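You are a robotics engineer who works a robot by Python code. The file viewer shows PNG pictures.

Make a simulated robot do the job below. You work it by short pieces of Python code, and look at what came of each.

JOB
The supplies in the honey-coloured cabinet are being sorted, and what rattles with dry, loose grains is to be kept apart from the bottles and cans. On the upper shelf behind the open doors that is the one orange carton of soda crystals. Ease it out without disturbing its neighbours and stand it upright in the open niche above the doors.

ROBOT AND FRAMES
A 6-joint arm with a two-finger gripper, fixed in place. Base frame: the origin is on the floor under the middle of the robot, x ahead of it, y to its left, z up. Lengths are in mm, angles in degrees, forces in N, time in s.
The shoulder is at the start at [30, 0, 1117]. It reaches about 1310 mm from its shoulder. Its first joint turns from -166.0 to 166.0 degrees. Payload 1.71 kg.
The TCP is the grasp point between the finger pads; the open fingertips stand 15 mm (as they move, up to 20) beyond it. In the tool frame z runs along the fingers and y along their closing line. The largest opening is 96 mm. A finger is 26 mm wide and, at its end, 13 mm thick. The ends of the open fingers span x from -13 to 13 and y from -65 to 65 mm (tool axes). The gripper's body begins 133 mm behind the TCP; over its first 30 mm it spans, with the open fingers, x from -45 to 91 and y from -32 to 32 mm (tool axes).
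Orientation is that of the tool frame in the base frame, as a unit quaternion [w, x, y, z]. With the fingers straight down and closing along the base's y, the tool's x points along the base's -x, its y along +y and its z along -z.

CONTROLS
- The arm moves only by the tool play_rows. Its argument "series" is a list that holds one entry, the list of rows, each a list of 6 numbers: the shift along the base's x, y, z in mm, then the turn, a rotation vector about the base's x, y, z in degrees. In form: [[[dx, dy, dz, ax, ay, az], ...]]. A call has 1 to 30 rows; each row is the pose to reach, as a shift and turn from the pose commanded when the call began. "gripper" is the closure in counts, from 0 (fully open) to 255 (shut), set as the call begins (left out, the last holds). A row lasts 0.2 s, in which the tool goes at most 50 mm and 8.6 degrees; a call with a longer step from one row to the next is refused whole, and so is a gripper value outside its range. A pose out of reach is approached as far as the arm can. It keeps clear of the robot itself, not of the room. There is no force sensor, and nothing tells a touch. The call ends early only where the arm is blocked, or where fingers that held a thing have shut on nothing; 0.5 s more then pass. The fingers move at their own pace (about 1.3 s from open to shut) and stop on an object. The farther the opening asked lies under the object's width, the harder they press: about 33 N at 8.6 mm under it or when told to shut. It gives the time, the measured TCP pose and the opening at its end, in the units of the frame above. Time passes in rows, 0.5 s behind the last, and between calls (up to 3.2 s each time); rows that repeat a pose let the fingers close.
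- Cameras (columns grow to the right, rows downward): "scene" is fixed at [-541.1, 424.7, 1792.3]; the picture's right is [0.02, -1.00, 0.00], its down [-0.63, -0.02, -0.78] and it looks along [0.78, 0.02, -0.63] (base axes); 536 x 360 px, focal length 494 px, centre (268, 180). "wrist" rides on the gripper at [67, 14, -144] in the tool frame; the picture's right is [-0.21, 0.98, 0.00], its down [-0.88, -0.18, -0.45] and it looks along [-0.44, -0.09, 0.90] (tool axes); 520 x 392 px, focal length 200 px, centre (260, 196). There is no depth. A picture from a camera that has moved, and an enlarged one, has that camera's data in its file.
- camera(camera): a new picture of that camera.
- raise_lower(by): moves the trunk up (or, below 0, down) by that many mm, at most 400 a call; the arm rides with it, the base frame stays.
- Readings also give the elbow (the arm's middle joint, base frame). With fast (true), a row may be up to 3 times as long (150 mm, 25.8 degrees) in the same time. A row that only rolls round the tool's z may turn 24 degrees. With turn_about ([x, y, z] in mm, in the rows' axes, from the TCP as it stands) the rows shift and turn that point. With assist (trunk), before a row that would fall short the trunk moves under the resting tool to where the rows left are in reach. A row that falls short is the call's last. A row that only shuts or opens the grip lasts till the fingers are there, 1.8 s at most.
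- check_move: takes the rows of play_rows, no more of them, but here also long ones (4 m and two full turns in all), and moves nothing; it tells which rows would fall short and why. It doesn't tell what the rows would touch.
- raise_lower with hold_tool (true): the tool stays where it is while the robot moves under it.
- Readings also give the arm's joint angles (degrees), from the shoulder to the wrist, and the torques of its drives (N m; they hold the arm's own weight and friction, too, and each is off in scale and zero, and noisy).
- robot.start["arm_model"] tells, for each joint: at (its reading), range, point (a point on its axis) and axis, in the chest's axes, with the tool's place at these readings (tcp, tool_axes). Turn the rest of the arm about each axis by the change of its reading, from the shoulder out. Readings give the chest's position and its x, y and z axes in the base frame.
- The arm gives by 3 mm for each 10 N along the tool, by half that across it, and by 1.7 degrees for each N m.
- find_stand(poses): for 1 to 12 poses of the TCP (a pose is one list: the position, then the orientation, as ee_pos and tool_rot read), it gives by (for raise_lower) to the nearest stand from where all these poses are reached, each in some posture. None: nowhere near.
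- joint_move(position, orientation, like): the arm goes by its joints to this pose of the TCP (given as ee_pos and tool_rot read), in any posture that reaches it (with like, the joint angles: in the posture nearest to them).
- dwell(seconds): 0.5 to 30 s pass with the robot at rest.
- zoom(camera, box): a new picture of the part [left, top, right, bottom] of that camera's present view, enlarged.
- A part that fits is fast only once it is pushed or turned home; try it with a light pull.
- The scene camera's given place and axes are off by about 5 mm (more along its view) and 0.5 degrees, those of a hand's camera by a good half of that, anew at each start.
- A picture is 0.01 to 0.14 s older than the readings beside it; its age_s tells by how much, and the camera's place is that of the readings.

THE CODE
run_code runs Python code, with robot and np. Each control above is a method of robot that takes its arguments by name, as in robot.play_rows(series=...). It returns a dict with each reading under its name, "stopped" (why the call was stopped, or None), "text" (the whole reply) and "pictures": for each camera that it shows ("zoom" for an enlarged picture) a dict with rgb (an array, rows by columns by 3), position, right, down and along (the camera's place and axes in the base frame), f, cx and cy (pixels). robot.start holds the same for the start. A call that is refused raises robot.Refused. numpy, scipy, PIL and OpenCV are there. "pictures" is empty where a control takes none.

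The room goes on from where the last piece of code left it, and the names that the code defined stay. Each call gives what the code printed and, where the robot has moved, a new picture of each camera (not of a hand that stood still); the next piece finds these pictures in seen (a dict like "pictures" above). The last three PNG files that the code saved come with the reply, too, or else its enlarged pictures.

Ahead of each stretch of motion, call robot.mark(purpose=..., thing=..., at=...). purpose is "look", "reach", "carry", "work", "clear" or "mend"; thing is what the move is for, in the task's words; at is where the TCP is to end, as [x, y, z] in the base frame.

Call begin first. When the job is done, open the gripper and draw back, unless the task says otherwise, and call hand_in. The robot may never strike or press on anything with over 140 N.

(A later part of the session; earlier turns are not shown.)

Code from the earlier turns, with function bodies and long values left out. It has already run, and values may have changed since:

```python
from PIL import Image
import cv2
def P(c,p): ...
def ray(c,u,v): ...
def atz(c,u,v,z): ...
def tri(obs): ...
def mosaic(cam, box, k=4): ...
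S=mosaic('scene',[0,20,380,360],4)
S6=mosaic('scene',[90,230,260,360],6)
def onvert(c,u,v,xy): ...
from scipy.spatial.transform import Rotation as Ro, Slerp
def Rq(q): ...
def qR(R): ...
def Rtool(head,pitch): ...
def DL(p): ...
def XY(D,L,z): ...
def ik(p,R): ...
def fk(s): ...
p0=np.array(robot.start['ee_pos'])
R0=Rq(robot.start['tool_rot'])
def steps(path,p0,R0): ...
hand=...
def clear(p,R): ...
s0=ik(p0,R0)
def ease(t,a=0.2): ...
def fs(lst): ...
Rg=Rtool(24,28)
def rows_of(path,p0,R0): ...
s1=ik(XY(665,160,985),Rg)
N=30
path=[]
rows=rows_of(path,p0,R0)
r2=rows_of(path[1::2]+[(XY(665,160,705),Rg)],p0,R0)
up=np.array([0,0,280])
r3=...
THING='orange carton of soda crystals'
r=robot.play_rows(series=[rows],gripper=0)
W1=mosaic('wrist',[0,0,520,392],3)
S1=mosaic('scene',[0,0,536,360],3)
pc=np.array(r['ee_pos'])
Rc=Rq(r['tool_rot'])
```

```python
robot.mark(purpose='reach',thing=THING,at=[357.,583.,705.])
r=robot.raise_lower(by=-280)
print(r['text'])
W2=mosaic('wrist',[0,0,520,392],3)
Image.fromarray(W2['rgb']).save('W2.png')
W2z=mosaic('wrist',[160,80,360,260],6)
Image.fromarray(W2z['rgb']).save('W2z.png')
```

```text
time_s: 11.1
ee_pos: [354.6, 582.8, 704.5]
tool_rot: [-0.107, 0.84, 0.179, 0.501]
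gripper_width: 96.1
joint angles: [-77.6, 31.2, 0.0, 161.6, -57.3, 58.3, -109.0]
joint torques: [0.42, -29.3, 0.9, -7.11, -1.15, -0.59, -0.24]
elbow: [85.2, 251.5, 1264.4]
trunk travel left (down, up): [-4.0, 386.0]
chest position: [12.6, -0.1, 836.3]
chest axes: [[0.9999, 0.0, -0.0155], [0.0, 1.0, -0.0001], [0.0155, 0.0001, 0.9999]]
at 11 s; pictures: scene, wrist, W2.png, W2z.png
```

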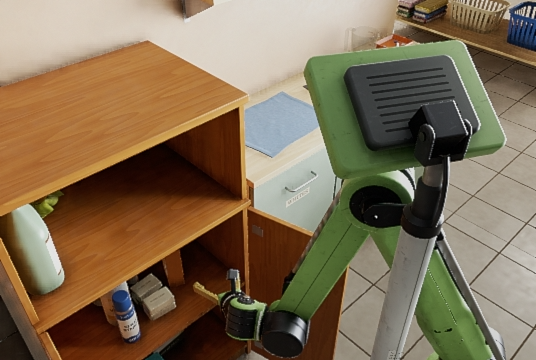

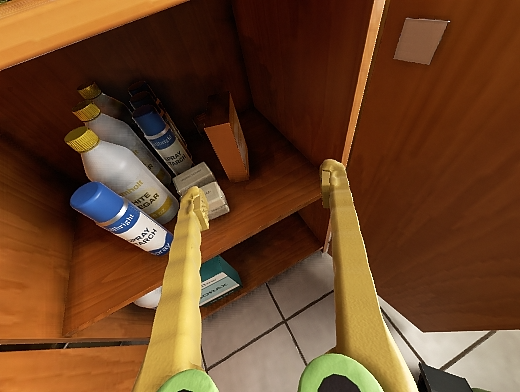

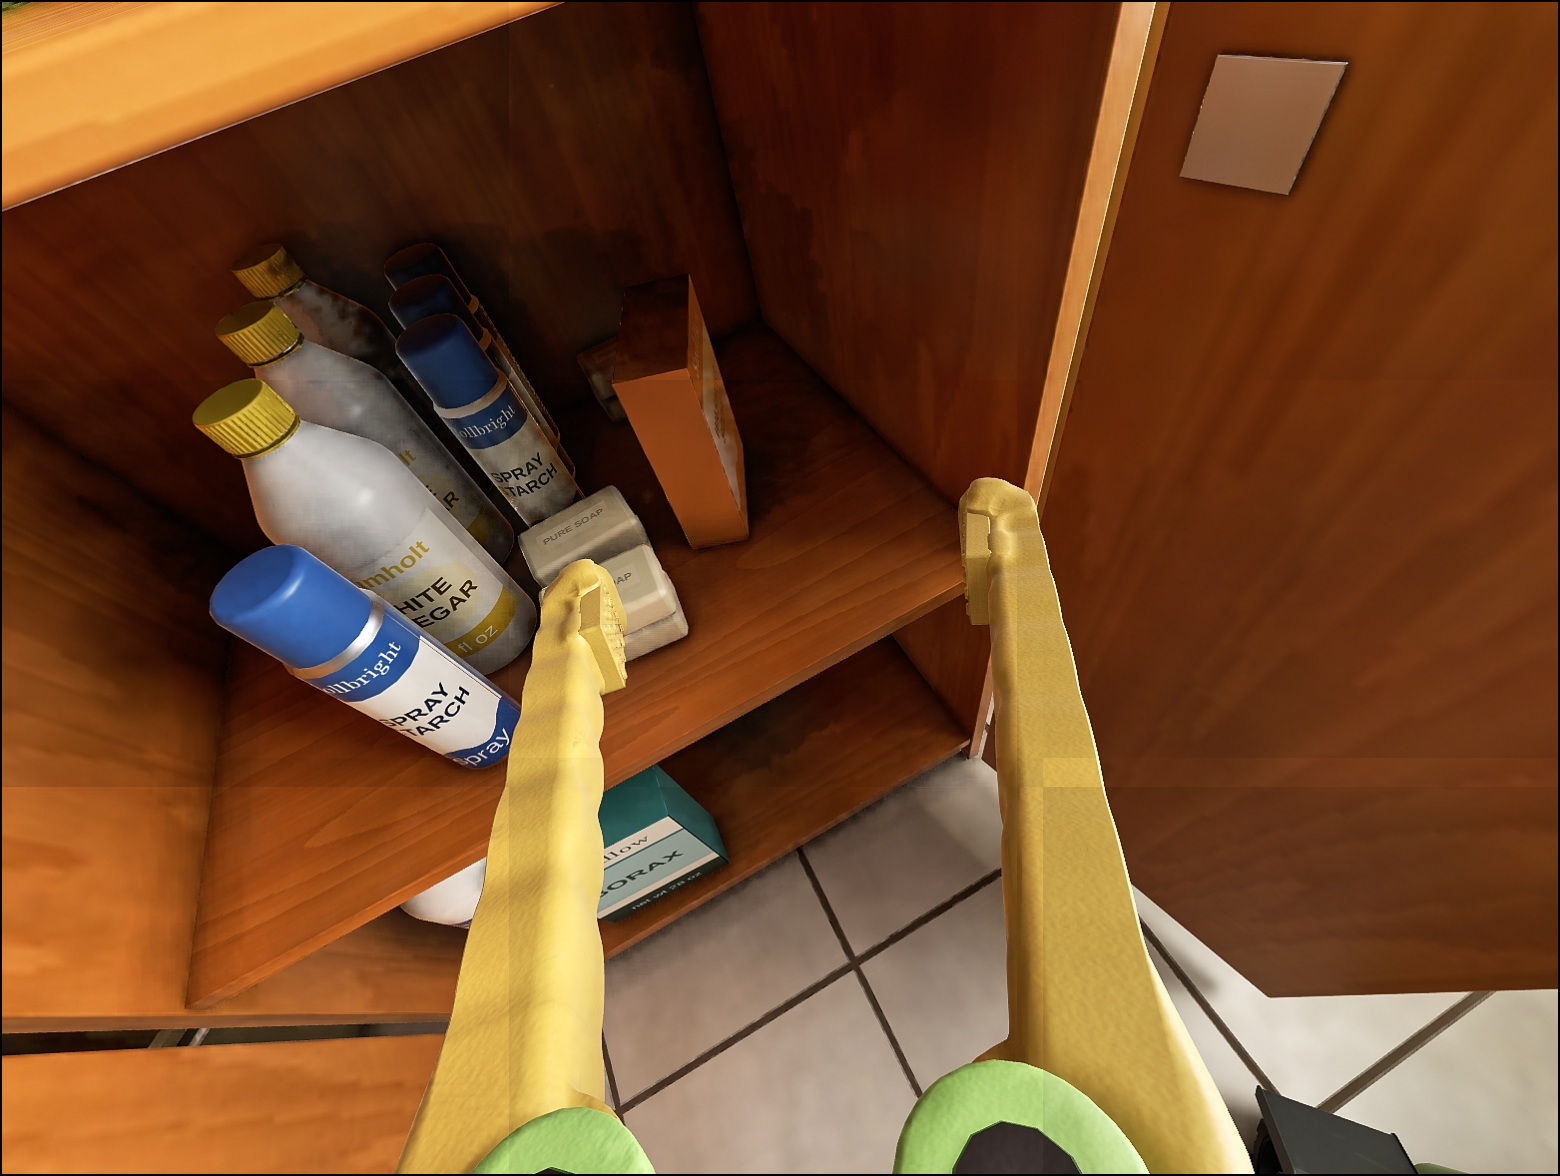

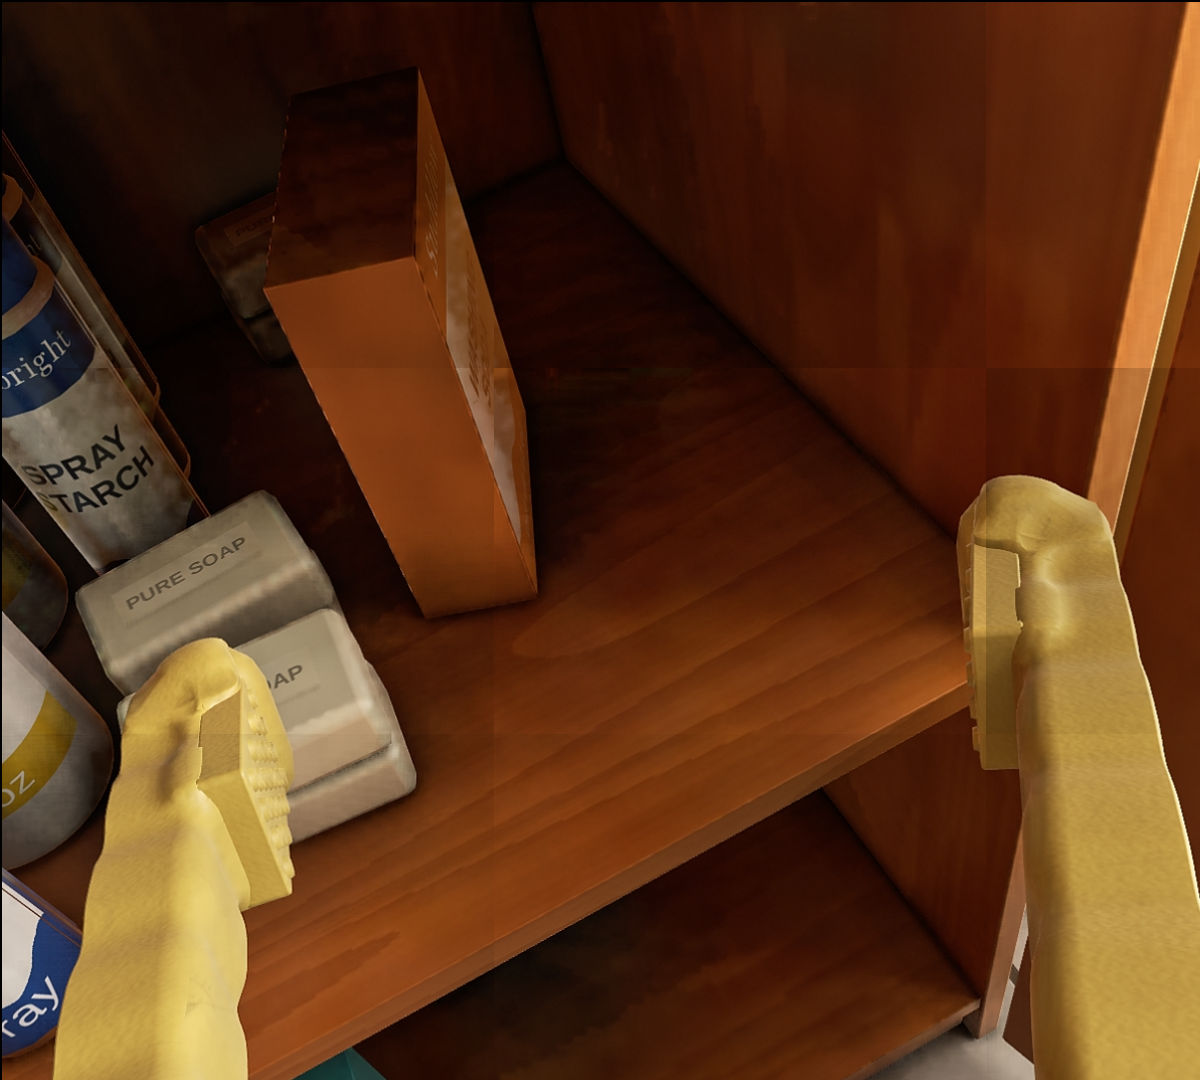

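```python
from scipy.optimize import least_squares
def corner(b,k):
    x,y,z,h,d,w,H=b; h=np.radians(h)
    a=np.array([np.cos(h),np.sin(h),0]);l=np.array([-np.sin(h),np.cos(h),0])
    return np.array([x,y,z])+a*d/2*(1 if k[1]=='B' else -1)+l*w/2*(1 if k[2]=='L' else -1)+np.array([0,0,H if k[0]=='t' else 0])
obs=[(W2z,'tFL',265,289),(W2z,'tFR',414,258),(W2z,'tBR',418,67),(W2z,'tBL',290,95),(W2z,'bFL',426,618),(W2z,'bFR',537,596),(W2z,'bBR',525,410),(W1,'bFL',760,688),(W1,'bFR',799,683)]
obsS=[(S6,'bFL',482,346),(S6,'bFR',567,324),(S6,'tFR',536,114)]
def fit(obs,b0=[590,780,449,22,120,49,173]):
    f=lambda b:np.concatenate([(P(c,corner(b,k))-[u,v])/c['f']*1000 for c,k,u,v in obs])
    s=least_squares(f,b0);return s.x,s.fun
print(fit(obs));print(fit(obs+obsS))
for n,o in [('hinge',[(W1,1089,632),(W2,1290,194)]),('hinge2',[(W1,1099,607),(W2,1347,63)]),('soapFR',[(W1,762,756),(W2,688,633)]),('nich',[(S,1049,866),(W2,1290,194)]),
  ('spraytop',[(S6,180,393),(W2,254,580)]),('soaptop',[(S6,366,263),(W2z,266,491)]),('soaptop2',[(S6,453,341),(W2z,331,610)]),('shelfback',[(W1,880,590),(W2z,800,402)])]:
    p,e=tri(o);print(n,p,DL(p),e)
for uv in [(970,583),(610,778),(195,1005),(760,322)]: print('shelf',DL(atz(W2,*uv,449)))
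for uv,z in [((430,333),630),((228,402),670)]: print(atz(W2,*uv,z))
# niche floor lower front edge from two wrist views
def plane(c,a,b):
    n=np.cross(ray(c,*a),ray(c,*b));n/=np.linalg.norm(n);return n,n@c['position']
n1,d1=plane(W1,(955,552),(300,905));n2,d2=plane(W2,(3,210),(560,3))
for L in (100,250,400):
    print(DL(np.linalg.solve(np.array([n1,n2,[-.7071,.7071,0]]),[d1,d2,L])))
```

```text
(array([590.7, 767.9, 455.7,  23. , 116.6,  48.3, 165.5]), array([ 0.1,  0.3,  1. , -0.9,  0. , -0.7,  1. ,  0.5, -1.1, -0.3, -0.7,
        1. , -0.9,  0.4,  0.1,  1. , -0.2, -0.9]))
(array([599.3, 774.5, 444.9,  22.9, 120.2,  49.4, 170.6]), array([-0.4,  0.5, -0. , -0.3, -0.3, -0.9,  1.1,  0.1, -1.1,  0.9, -1.1,
        2.3, -0.9,  1. , -2. , -2.7, -2.1, -4.6,  6.2,  1.4,  6.1,  0.3,
        5.7,  1.9]))
hinge [521.9 458.3 717. ] [693.1 -44.9 717. ] [array([-1.9, -0.7]), array([4.6, 0.3])]
hinge2 [521.  459.5 750.6] [693.3 -43.5 750.6] [array([-1.9, -0.7]), array([ 5.2, -0.1])]
soapFR [448.2 735.9 459.5] [837.2 203.5 459.5] [array([ 0.3, -0.2]), array([-0.5,  0.3])]
nich [511.  465.2 723.9] [690.3 -32.4 723.9] [array([2.9, 2.3]), array([-6.8, -6. ])]
spraytop [344.3 870.4 642.7] [858.9 372.  642.7] [array([0.9, 4.7]), array([-0.8, -4.5])]
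soaptop [561.4 850.2 485.4] [998.2 204.3 485.4] [array([0.1, 0.9]), array([ 0. , -1.1])]
soaptop2 [505.4 789.9 485.9] [915.9 201.1 485.9] [array([0.6, 2.6]), array([-0.5, -3.5])]
shelfback [736.3 663.3 397. ] [989.7 -51.7 397. ] [array([ 4., -0.]), array([-11.1,   0.5])]
shelf [765.5   1.6 449. ]
shelf [767.  293.6 449. ]
shelf [767.2 577.1 449. ]
shelf [1191.9  -25.8  449. ]
[561.4 938.8 630. ]
[433.4 957.6 670. ]
[747.7 100.  806.8]
[748.2 250.  806.3]
[748.7 400.  805.8]
at 11 s; pictures: none, as the robot has not moved
```

```python
def bez(pts,u):
    pts=[np.array(p,float) for p in pts]
    while len(pts)>1: pts=[a+(b-a)*u for a,b in zip(pts,pts[1:])]
    return pts[0]
def mk(pts,Ra,Rb,N,a=0.25,rot_end=1.0):
    sl=Slerp([0,1],Ro.concatenate([Ra,Rb]))
    return [(bez(pts,ease(i/N,a)),sl(min(1,ease(i/N,a)/rot_end))) for i in range(1,N+1)]
pcmd=XY(665,160,705);Rcmd=Rg
Rgr=Rtool(23,28);ax=np.array([np.cos(np.radians(23)),np.sin(np.radians(23)),0])
G=np.array([593.,769.5,566.])
path=mk([pcmd,G-ax*185+[0,0,60],G-ax*150+[0,0,15],G],Rcmd,Rgr,16,rot_end=.5)
for p,R in path: print(p,round((p-G)@ax,1),round((p-G)@[-ax[1],ax[0],0],1),ik(p,R)[:3],DL(p+R.apply([91,0,-163])))
rows=rows_of(path,pcmd,Rcmd)
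ck=robot.check_move(series=[rows])['text'];print(ck)
if ck.startswith('every'):
    robot.mark(purpose='reach',thing=THING,at=G.tolist())
    r=robot.play_rows(series=[rows],gripper=0);print(r['text'])
    pcmd,Rcmd=path[-1]
    W3=mosaic('wrist',[0,0,520,392],3)
    Image.fromarray(W3['rgb']).save('W3.png')
```

```text
[359.1 586.9 702.5] -286.6 -76.7 [ 75.8 512.2 820.8] [574.5 197.4 859.4]
[365.1 597.1 695.3] -277.1 -69.7 [ 75.4 523.7 813.6] [586.  200.4 852.2]
[374.8 612.9 683.7] -262.1 -58.9 [ 74.9 541.8 802. ] [604.  204.9 840.5]
[387.8 632.6 668.3] -242.4 -45.8 [ 74.2 564.7 786.6] [627.2 210.  825.2]
[402.2 652.2 652.1] -221.4 -33.4 [ 73.4 588.1 770.4] [651.5 213.9 808.9]
[416.7 669.2 637.2] -201.4 -23.5 [ 72.6 609.  755.5] [673.8 215.9 794.1]
[431.8 684.  623.7] -181.8 -15.7 [ 71.7 628.2 742. ] [695.  216.  780.5]
[447.9 697.1 611.5] -161.9 -9.9 [ 70.8 646.3 729.8] [715.8 214.2 768.4]
[465.5 709.1 600.7] -141.0 -5.7 [ 69.7 663.6 719. ] [736.7 210.2 757.5]
[485.1 720.5 591.1] -118.5 -2.9 [ 68.4 681.2 709.5] [758.6 204.4 748. ]
[507.1 731.7 582.9] -93.8 -1.2 [ 67.1 699.9 701.2] [782.1 196.7 739.8]
[532.1 743.3 576. ] -66.3 -0.4 [ 65.6 720.5 694.3] [808.  187.2 732.9]
[556.8 754.1 571. ] -39.3 -0.1 [ 64.2 740.8 689.3] [833.1 177.4 727.9]
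[576.3 762.4 568. ] -18.2 -0.0 [ 63.2 756.9 686.3] [852.8 169.5 724.9]
[588.7 767.7 566.5] -4.7 -0.0 [ 62.5 767.2 684.8] [865.3 164.5 723.4]
[593.  769.5 566. ] 0.0 0.0 [ 62.3 770.8 684.3] [869.6 162.7 722.9]
every row is in reach
time_s: 14.5
ee_pos: [589.4, 769.3, 565.2]
tool_rot: [-0.101, 0.842, 0.169, 0.502]
gripper_width: 96.1
joint angles: [-63.2, 59.7, 0.0, 149.6, -51.4, 47.6, -118.6]
joint torques: [-0.39, -46.46, 1.94, -9.71, -1.06, -0.84, -0.07]
elbow: [225.0, 386.5, 1084.5]
joints allow a turn about the tool's z of: [290.0, -50.0]
trunk travel left (down, up): [-4.0, 386.0]
chest position: [12.8, -0.0, 836.2]
chest axes: [[0.9999, 0.0, -0.0158], [0.0, 1.0, -0.0003], [0.0158, 0.0003, 0.9999]]
at 15 s; pictures: scene, wrist, W3.png
```

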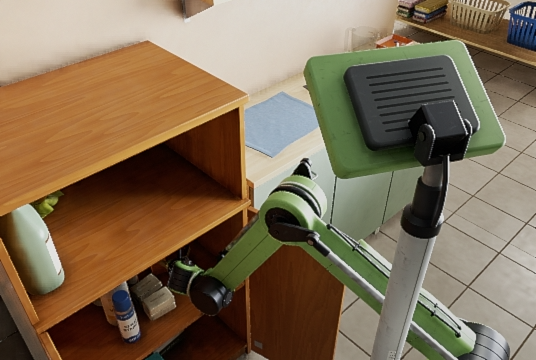

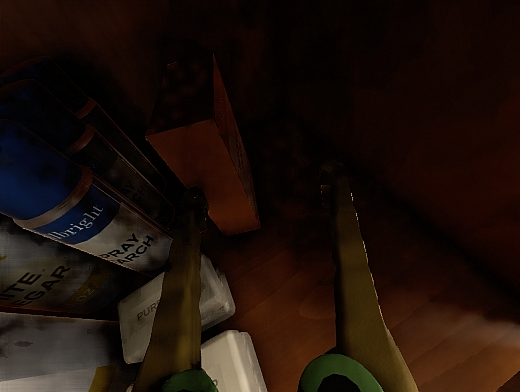

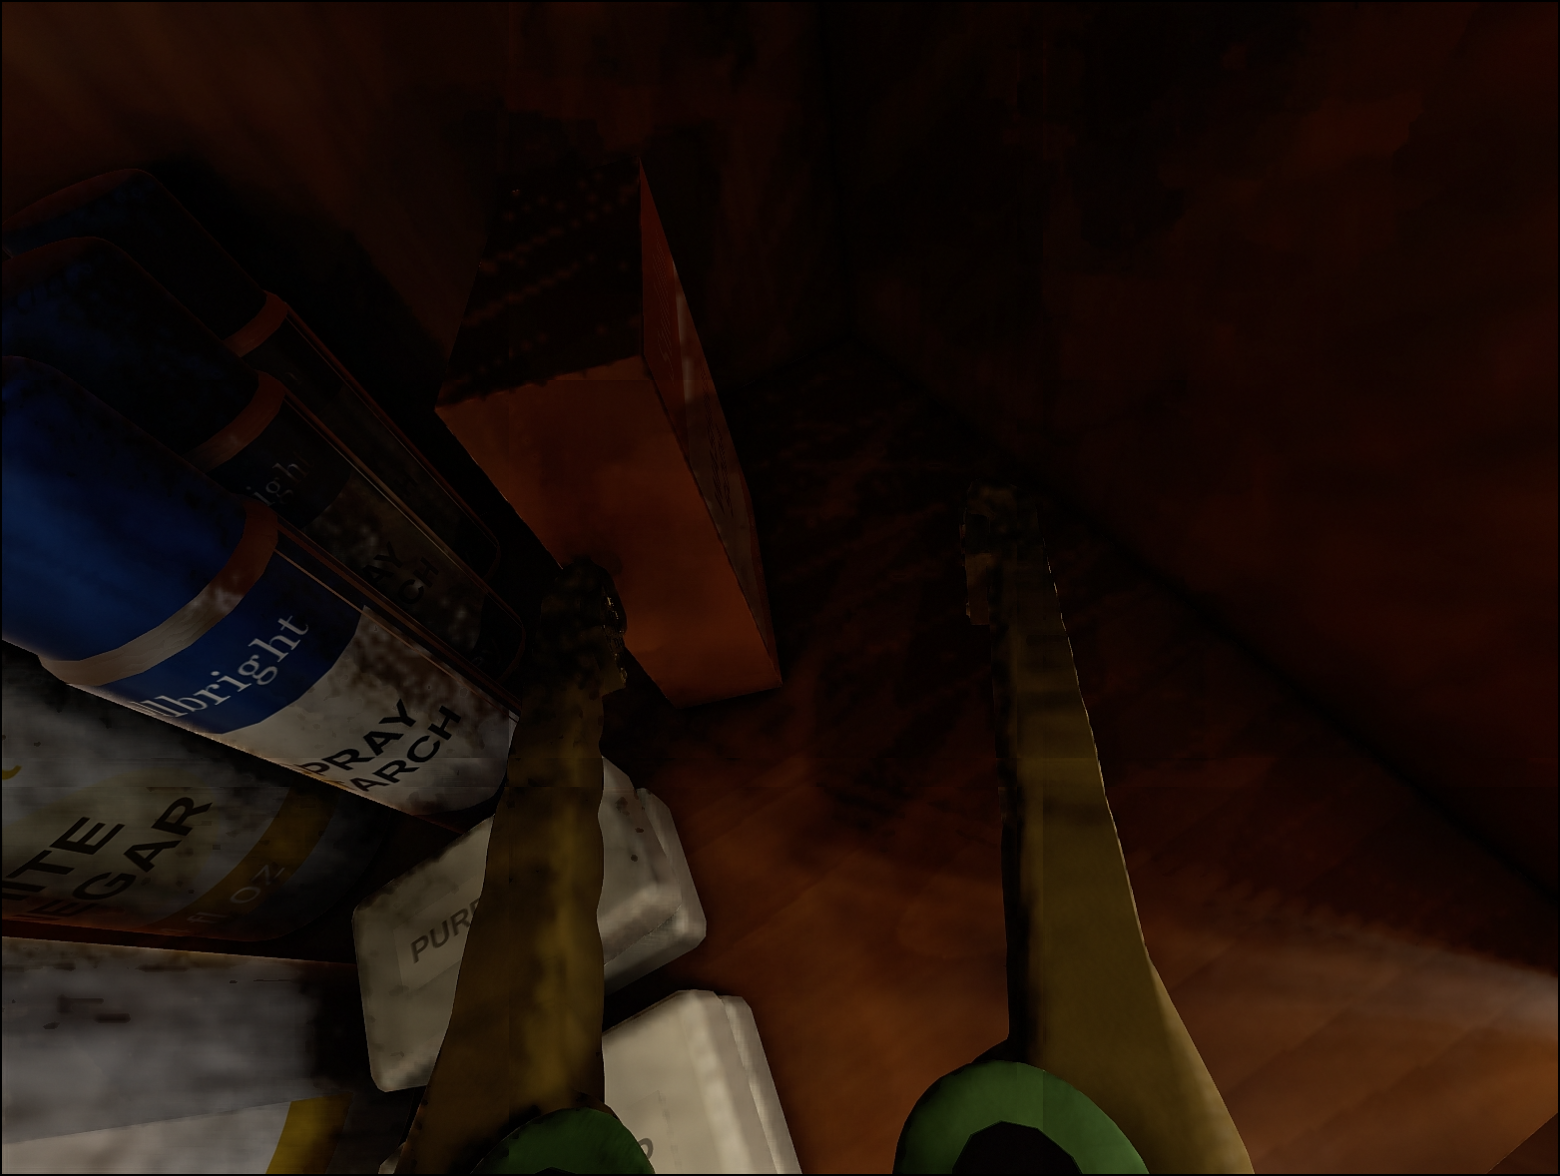

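```python
print({k:v for k,v in W3.items() if k!='rgb'});print({k:v for k,v in W2z.items() if k!='rgb'});print({k:v for k,v in W1.items() if k!='rgb'})
obs3=[(W3,'tFL',436,408),(W3,'tFR',642,354),(W3,'tBR',640,160),(W3,'bFL',678,709),(W3,'bFR',781,683),(W3,'bBR',750,492)]
def fitz(obs,z,b0=[650,820,22,120,49,173]):
    full=lambda b:np.r_[b[:2],z,b[2:]]
    f=lambda b:np.concatenate([(P(c,corner(full(b),k))-[u,v])/c['f']*1000 for c,k,u,v in obs])
    s=least_squares(f,b0);return full(s.x),s.fun
print(fitz(obs3,450))
print(fit(obs[:7]+obs3))
S3=mosaic('scene',[90,230,260,360],6)
Image.fromarray((255*(S3['rgb']/255.)**0.7).astype(np.uint8)).save('S3.png')
im=(255*(W3['rgb']/255.)**0.45).astype(np.uint8).copy()
b=fit(obs)[0]
for k in ['tFL','tFR','tBR','tBL','bFL','bFR','bBR']: cv2.circle(im,tuple(int(a) for a in P(W3,corner(b,k))),6,(0,255,255),2)
Image.fromarray(im).save('W3.png')
```

```text
{'position': array([506. , 719. , 692.7]), 'right': array([ 0.3, -0.9, -0.2]), 'down': array([-0.8, -0.1, -0.6]), 'along': array([ 0.5,  0.3, -0.8]), 'f': 598.5, 'cx': 780.0, 'cy': 588.0, 'age_s': 0.028}
{'position': array([272.5, 530.9, 830.7]), 'right': array([ 0.3, -0.9, -0.2]), 'down': array([-0.8, -0.2, -0.6]), 'along': array([ 0.5,  0.3, -0.8]), 'f': 1197.0, 'cx': 600.0, 'cy': 696.0, 'age_s': 0.038}
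{'position': array([ 273. ,  530.1, 1111.7]), 'right': array([ 0.3, -0.9, -0.2]), 'down': array([-0.8, -0.2, -0.6]), 'along': array([ 0.5,  0.3, -0.8]), 'f': 598.5, 'cx': 780.0, 'cy': 588.0, 'age_s': 0.033}
(array([649.8, 844.2, 450. ,  25.6, 119.5,  49.1, 169.2]), array([ 2.2,  1.3,  2.7,  3. , -1.4, -7.6, -4.7, -4.7, -2.1,  0.5, -1.5,
        7. ]))
(array([775.3, 940.4, 233.8,  22.5, 203.6,  86.2, 306.4]), array([-93.4, -51.3, -70.8, -57.4, -56. , -68.9, -70.7, -63.5, -45. ,
         7.2, -34.1,   7.3, -28.9,  -7.2,  74. ,  21.3,  35.2,  44.3,
        49.3,  44.9,  14.4, -17.2,   5.1,  -1.1,  25.4,  26.9]))
at 15 s; pictures: S3.png, W3.png
```

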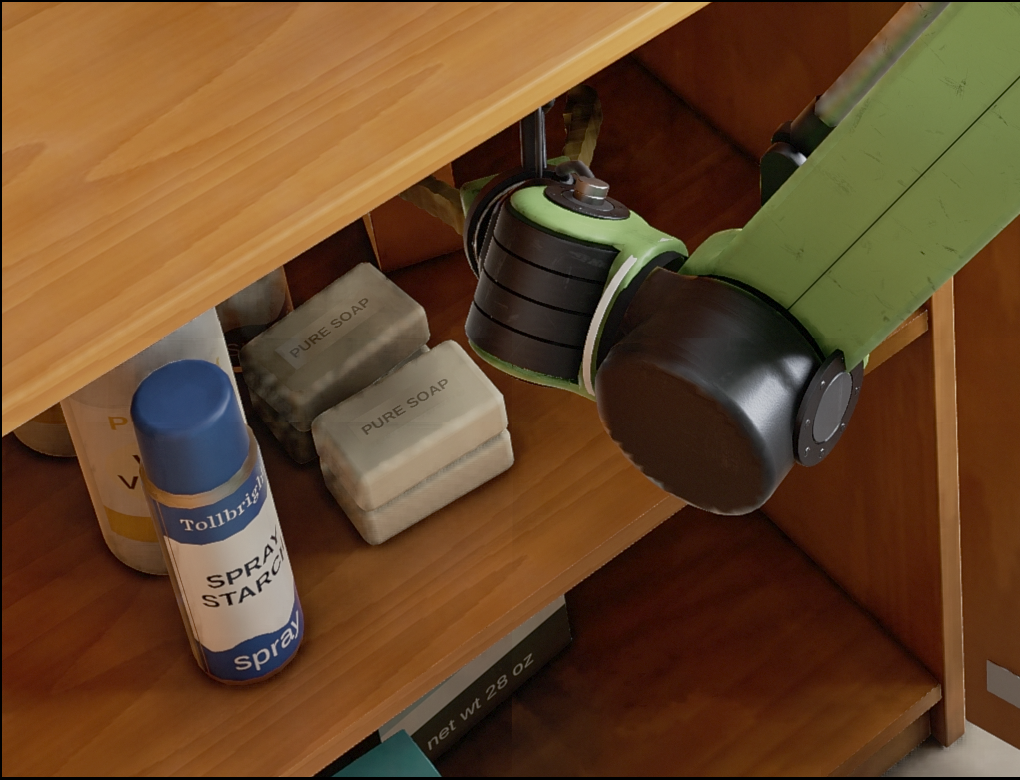

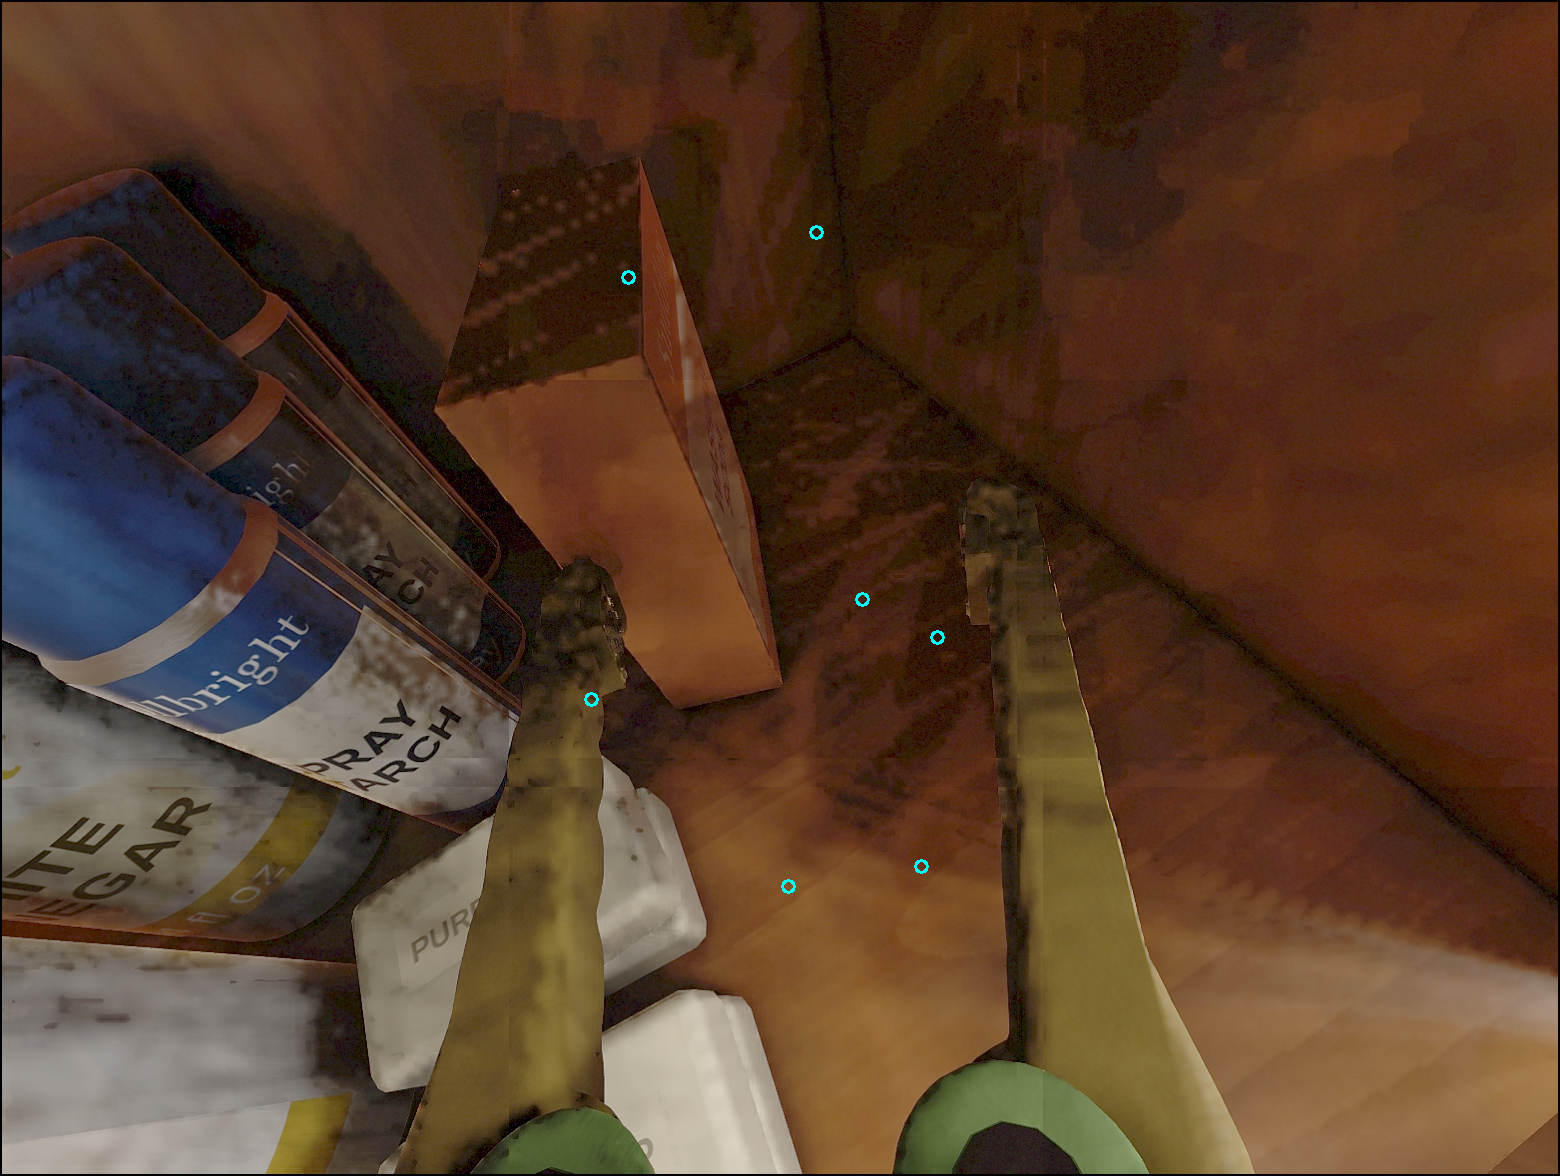

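```python
W3z=mosaic('wrist',[110,30,300,260],6)
Image.fromarray((255*np.clip(W3z['rgb']/160.,0,1)**0.5).astype(np.uint8)).save('W3z.png')
def corner6(b,k,dims):
    d,w,H=dims
    loc=np.array([d/2*(1 if k[1]=='B' else -1),w/2*(1 if k[2]=='L' else -1),H if k[0]=='t' else 0])
    return b[:3]+Ro.from_euler('ZYX',b[3:],degrees=True).apply(loc)
def fit6(obs,b0,dims=(118.5,49,168)):
    f=lambda b:np.concatenate([(P(c,corner6(b,k,dims))-[u,v])/c['f']*1000 for c,k,u,v in obs])
    s=least_squares(f,np.array(b0,float));return s.x,s.fun
b3,e=fit6(obs3,[650,844,450,25,0,0]);print(b3,e)
for k in ['bFL','bFR','bBL','bBR']: print(k,corner6(b3,k,(118.5,49,168)),DL(corner6(b3,k,(118.5,49,168))))
print('scene bFL',atz(S3,382,272,449))
print('rear soap FL',atz(W2z,275,366,452),DL(atz(W2z,275,366,452)))
for n,o in [('soap2 topBR',[(W2z,331,610),(W3,702,990)]),('soap1 topBL',[(W2z,77,596),(W3,353,910)]),('corner',[(W2z,565,158),(W3,853,334)])]:
    p,e=tri(o);print(n,p,DL(p),e)
pc=np.array(r['ee_pos']);Rc=Rq(r['tool_rot'])
for t in ([0,-56,15],[0,56,15]): print(pc+Rc.apply(t),P(W3,pc+Rc.apply(t)))
for uv in [(503,790),(524,640),(500,555)]: print('can base',atz(W3,*uv,452),DL(atz(W3,*uv,452)))
for uv in [(190,465),(160,395)]: print('can base',atz(W2z,*uv,452),DL(atz(W2z,*uv,452)))
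```

```text
[649.1 842.6 451.   25.6   0.4  -0.5] [ 1.4  0.9 -0.4  0.3 -1.9 -3.4 -2.  -4.5  1.  -0.1  1.6  8.4]
bFL [585.1 839.1 451.2] [1007.   179.7  451.2]
bFR [606.2 794.9 451.6] [990.8 133.4 451.6]
bBL [691.9 890.3 450.4] [1118.8  140.3  450.4]
bBR [713.1 846.1 450.8] [1102.5   94.1  450.8]
scene bFL [586.2 851.5 449. ]
rear soap FL [673.5 920.2 452. ] [1126.9  174.4  452. ]
soap2 topBR [491.9 774.2 504.1] [895.2 199.6 504.1] [array([ 2.7, -0.2]), array([-3.8,  1.1])]
soap1 topBL [479.1 889.2 504.9] [967.5 290.  504.9] [array([-4.4, -1.6]), array([6.1, 0.7])]
corner [866.3 822.9 450.2] [1194.5  -30.7  450.2] [array([ 0.1, -1.2]), array([-0.2,  1.1])]
[579.9 826.1 558.1] [595.3 587.4]
[623.2 722.7 558. ] [973.1 515. ]
can base [530.4 901.9 452. ] [1012.8  262.6  452. ]
can base [600.8 934.2 452. ] [1085.4  235.8  452. ]
can base [648.8 981.3 452. ] [1152.7  235.1  452. ]
can base [599.2 931.2 452. ] [1082.2  234.8  452. ]
can base [644.8 977.  452. ] [1146.8  234.9  452. ]
at 15 s; pictures: W3z.png
```

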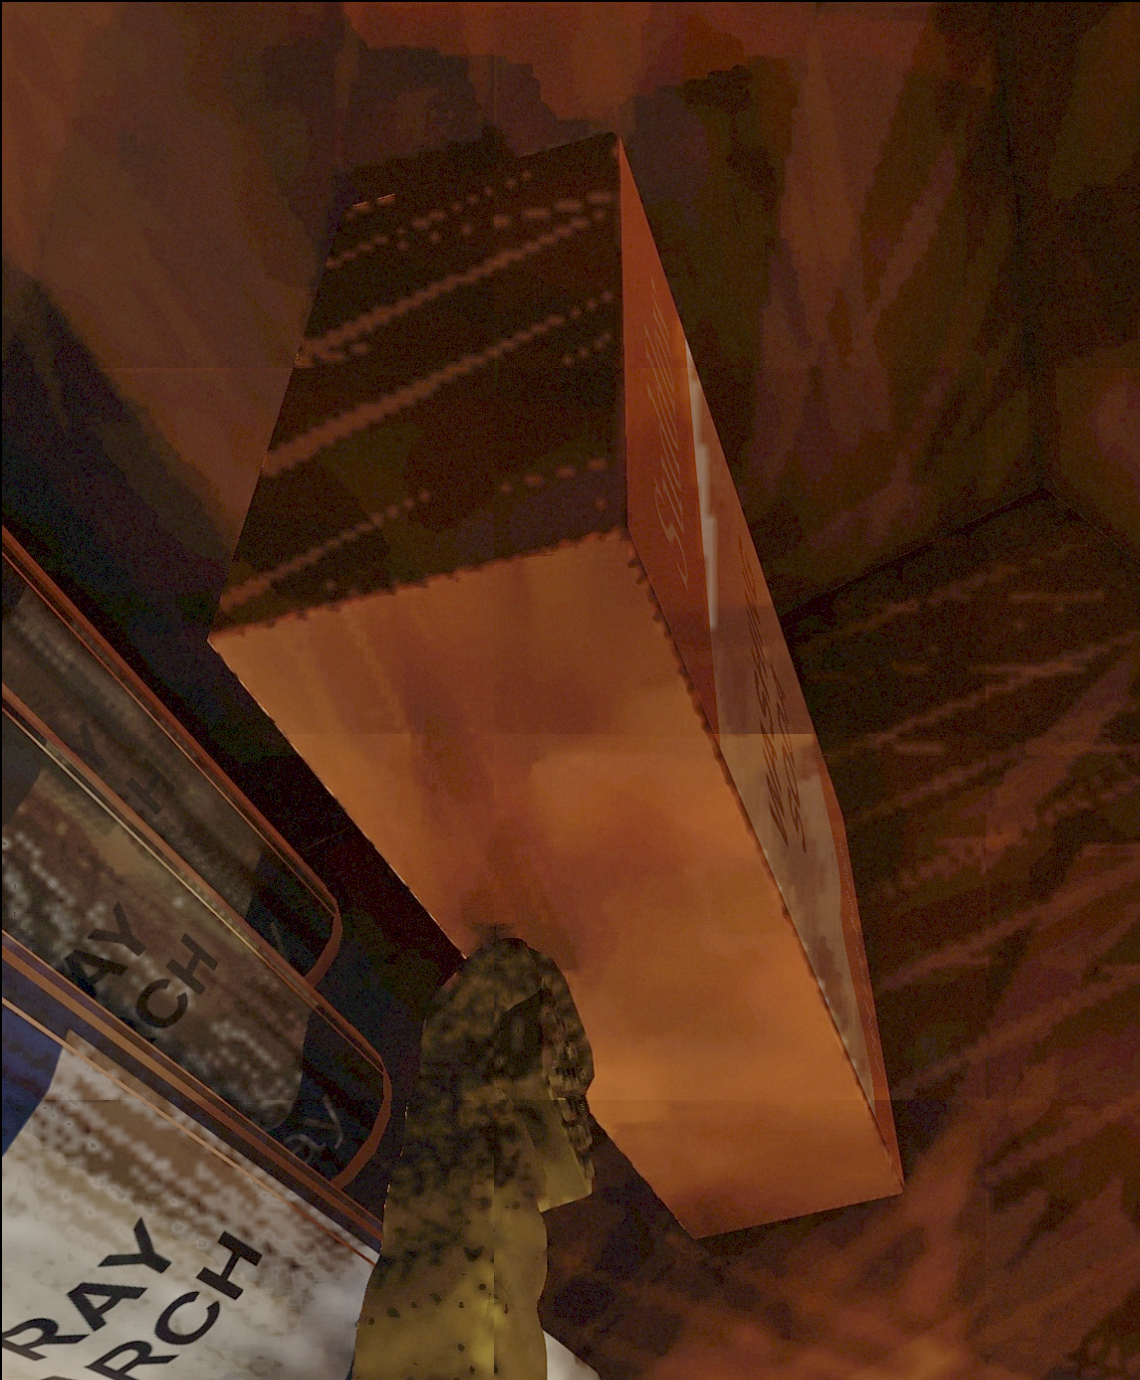

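```python
S3f=mosaic('scene',[150,140,400,340],5)
def armframe(q,chest):
    az=-np.radians(q[0]);rad=np.array([np.cos(az),np.sin(az),0]);lat=np.array([-rad[1],rad[0],0]);zz=np.array([0,0,1.])
    sh=np.array(chest)+[12.4,0,0.4]
    el=sh+499*(np.sin(np.radians(q[1]))*rad+np.cos(np.radians(q[1]))*zz)
    fe=el+460.7*(np.sin(np.radians(q[3]))*rad+np.cos(np.radians(q[3]))*zz)
    return fe,np.c_[rad,lat,zz],el
def rel(c,o,M):
    d=dict(c);d['position']=M.T@(c['position']-o)
    for k in('right','down','along'): d[k]=M.T@c[k]
    return d
f1,M1,e1=armframe([-78,31.3,0,161.9],[17.2,.3,1116.2]);f3,M3,e3=armframe(r['joint angles'],r['chest position'])
print(f1,e1,f3,e3,f3+100*M3[:,0],pc-252*Rc.apply([0,0,1]))
print('rod sleeve top',tri([(rel(S1,f1,M1),897,520),(rel(S3,f3,M3),825,108)]))
im=(255*(S3f['rgb']/255.)**0.7).astype(np.uint8).copy()
for t in ([0,0,0],[100,0,0],[0,55,0],[0,-55,0],[0,-55,60]): cv2.circle(im,tuple(int(a) for a in P(S3f,f3+M3@np.array(t))),5,(0,255,255),2)
Image.fromarray(im).save('S3f.png')
c=rel(S3,f3,M3)
for uv in [(765,150),(815,100),(905,3)]:
    d=ray(c,*uv)
    for lat in(-50,-75):
        p=c['position']+d*(lat-c['position'][1])/d[1];print(uv,p,p@[np.cos(np.radians(30.4)),0,np.sin(np.radians(30.4))])
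```

```text
[ 113.3  393.9 1105.1] [  83.5  253.9 1543. ] [324.6 592.6 691. ] [ 219.5  384.6 1088.4] [369.7 681.9 691. ] [384.9 683.7 685. ]
rod sleeve top (array([  4.6, -81.6, 107.5]), [array([3.7, 6.3]), array([-3. , -9.5])])
(765, 150) [ 15.9 -50.   97.5] 63.08263240281186
(765, 150) [ 34.5 -75.   63.9] 62.13646231467118
(815, 100) [-13.8 -50.  145. ] 61.49984725638504
(815, 100) [  3.9 -75.  113. ] 60.50070287311701
(905, 3) [-63.1 -50.  227.7] 60.843981654888765
(905, 3) [-47.1 -75.  198.5] 59.822886081330374
at 15 s; pictures: S3f.png
```

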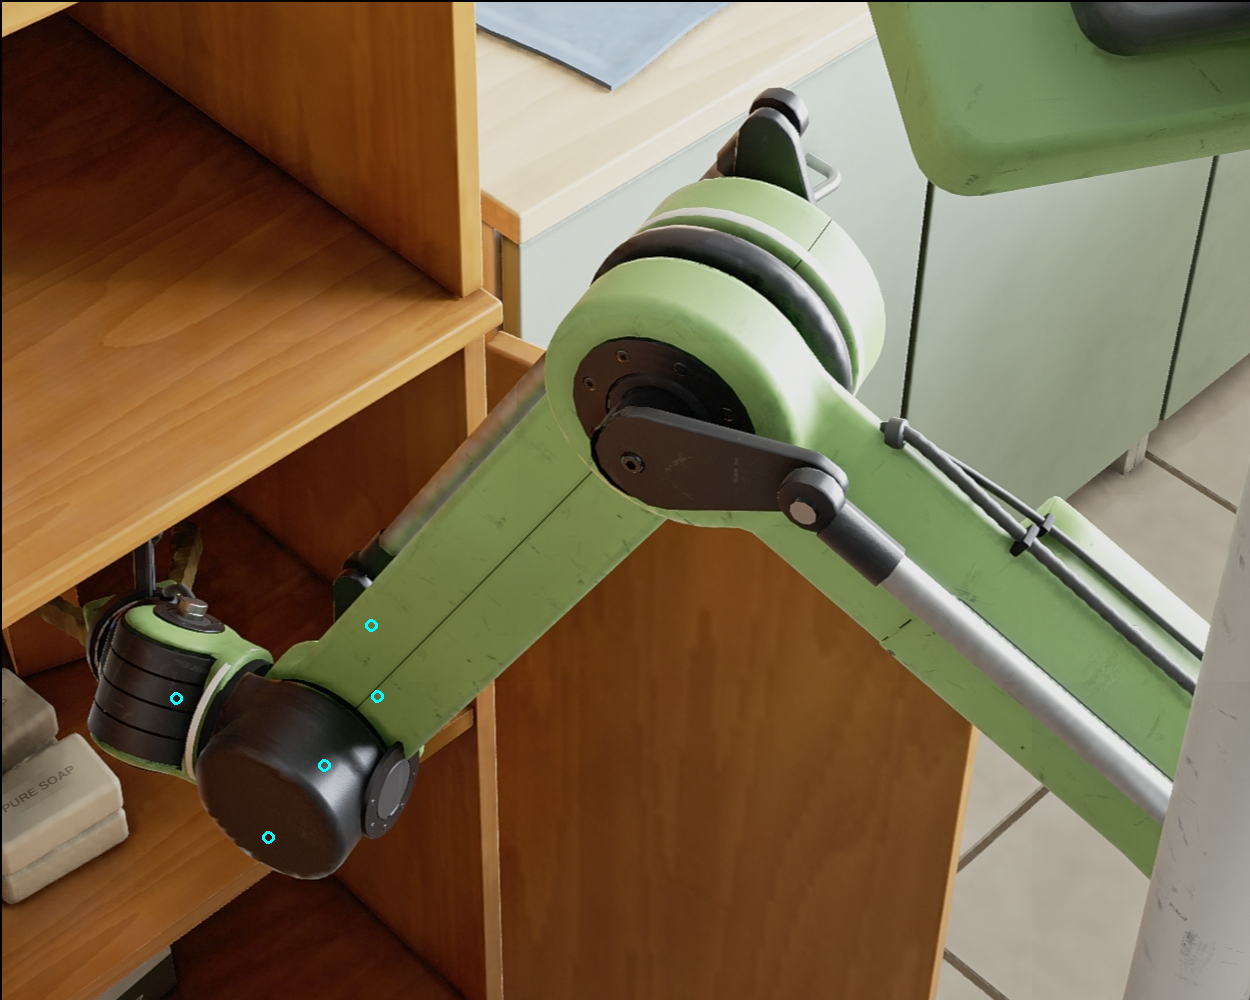

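```python
h=25.6;ax=np.array([np.cos(np.radians(h)),np.sin(np.radians(h)),0]);Rgr=Rtool(h,14)
C=np.array([649.3,843.3,553.])
pre=C-97*ax+[0,0,2]
path=mk([pcmd,pcmd-ax*24+[0,0,-2],pre],Rcmd,Rgr,9)
rows=rows_of(path,pcmd,Rcmd)
ck=robot.check_move(series=[rows_of(path+[(C,Rgr)],pcmd,Rcmd)])['text'];print(ck)
if ck.startswith('every'):
    robot.mark(purpose='mend',thing=THING,at=pre.tolist())
    r=robot.play_rows(series=[rows],gripper=40);print(r['text'])
    pcmd,Rcmd=path[-1]
    W4=mosaic('wrist',[0,0,520,392],3)
    im=(255*(W4['rgb']/255.)**0.5).astype(np.uint8).copy()
    for k in ['tFL','tFR','tBR','tBL','bFL','bFR','bBR']:
        uv=P(W4,corner6(b3,k,(118.5,49,168)));print(k,uv)
        cv2.circle(im,tuple(int(a) for a in uv),8,(0,255,255),1)
    Image.fromarray(im).save('W4.png')
```

```text
every row is in reach
time_s: 16.9
ee_pos: [557.8, 800.1, 553.9]
tool_rot: [-0.135, 0.769, 0.175, 0.6]
gripper_width: 80.9
joint angles: [-66.8, 66.4, 0.0, 154.4, -70.3, 43.1, -105.2]
joint torques: [-0.47, -46.38, 2.79, -10.14, -0.86, -0.68, -0.17]
elbow: [210.2, 416.3, 1039.7]
joints allow a turn about the tool's z of: [270.0, -60.0]
trunk travel left (down, up): [-4.0, 386.0]
chest position: [12.7, -0.1, 836.3]
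chest axes: [[0.9999, 0.0, -0.0156], [0.0, 1.0, -0.0002], [0.0156, 0.0002, 0.9999]]
tFL [624.9 295.1]
tFR [814.7 248.1]
tBR [786.8 186.9]
tBL [668.5 217.5]
bFL [769.1 705.4]
bFR [881.8 685.7]
bBR [844.8 528.2]
at 17 s; pictures: scene, wrist, W4.png
```

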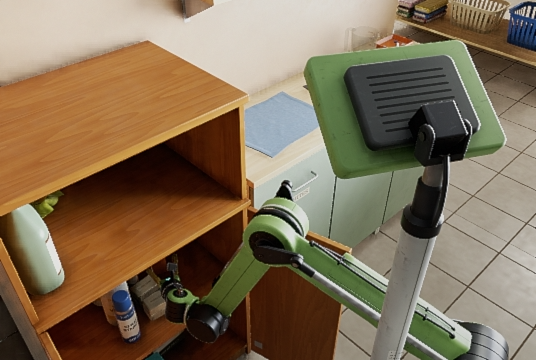

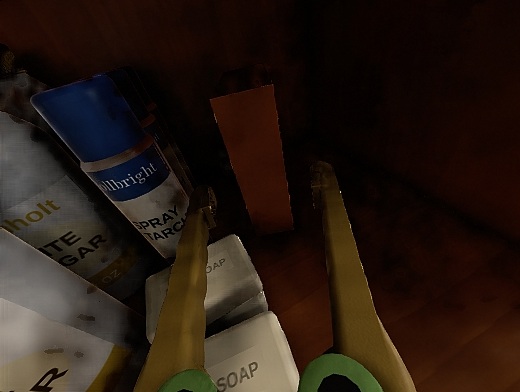

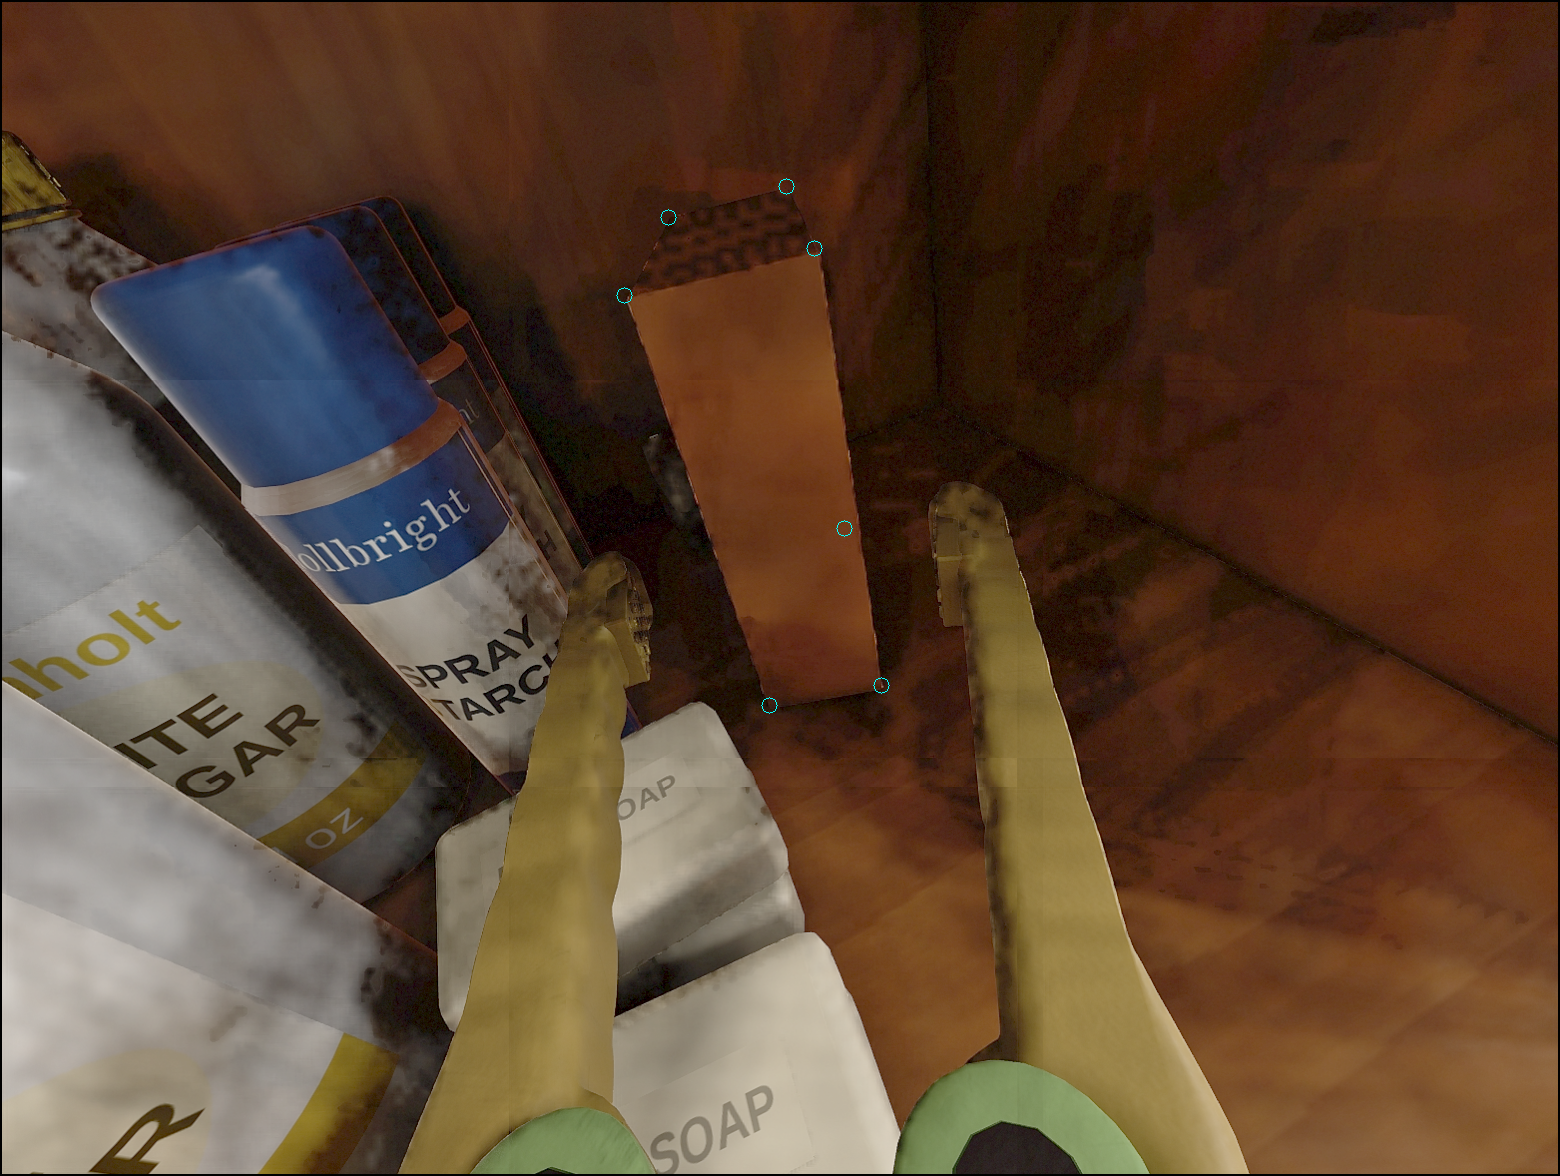

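```python
G=C+np.array([0.8,-1.2,1.])
path=mk([pcmd,G],Rcmd,Rgr,9)
robot.mark(purpose='reach',thing=THING,at=G.tolist())
r=robot.play_rows(series=[rows_of(path,pcmd,Rcmd)]);print(r['text'])
pcmd,Rcmd=path[-1]
W5=mosaic('wrist',[0,0,520,392],2)
im=(255*(W5['rgb']/255.)**0.5).astype(np.uint8).copy()
for k in ['tFL','tFR','tBR','tBL','bFL','bFR']:
    uv=P(W5,corner6(b3,k,(118.5,49,168)))
    cv2.circle(im,tuple(int(a) for a in uv),6,(0,255,255),1)
Image.fromarray(im).save('W5.png')
```

```text
time_s: 18.9
ee_pos: [648.9, 841.5, 552.4]
tool_rot: [-0.134, 0.77, 0.174, 0.599]
gripper_width: 80.9
joint angles: [-62.2, 70.7, 0.0, 145.5, -68.4, 38.8, -107.7]
joint torques: [-0.4, -49.43, 2.14, -11.58, -1.0, -0.75, -0.13]
elbow: [248.6, 416.5, 1002.4]
joints allow a turn about the tool's z of: [280.0, -60.0]
trunk travel left (down, up): [-4.0, 386.0]
chest position: [12.8, -0.1, 836.2]
chest axes: [[0.9999, 0.0, -0.0158], [0.0, 1.0, -0.0001], [0.0158, 0.0001, 0.9999]]
at 19 s; pictures: scene, wrist, W5.png
```

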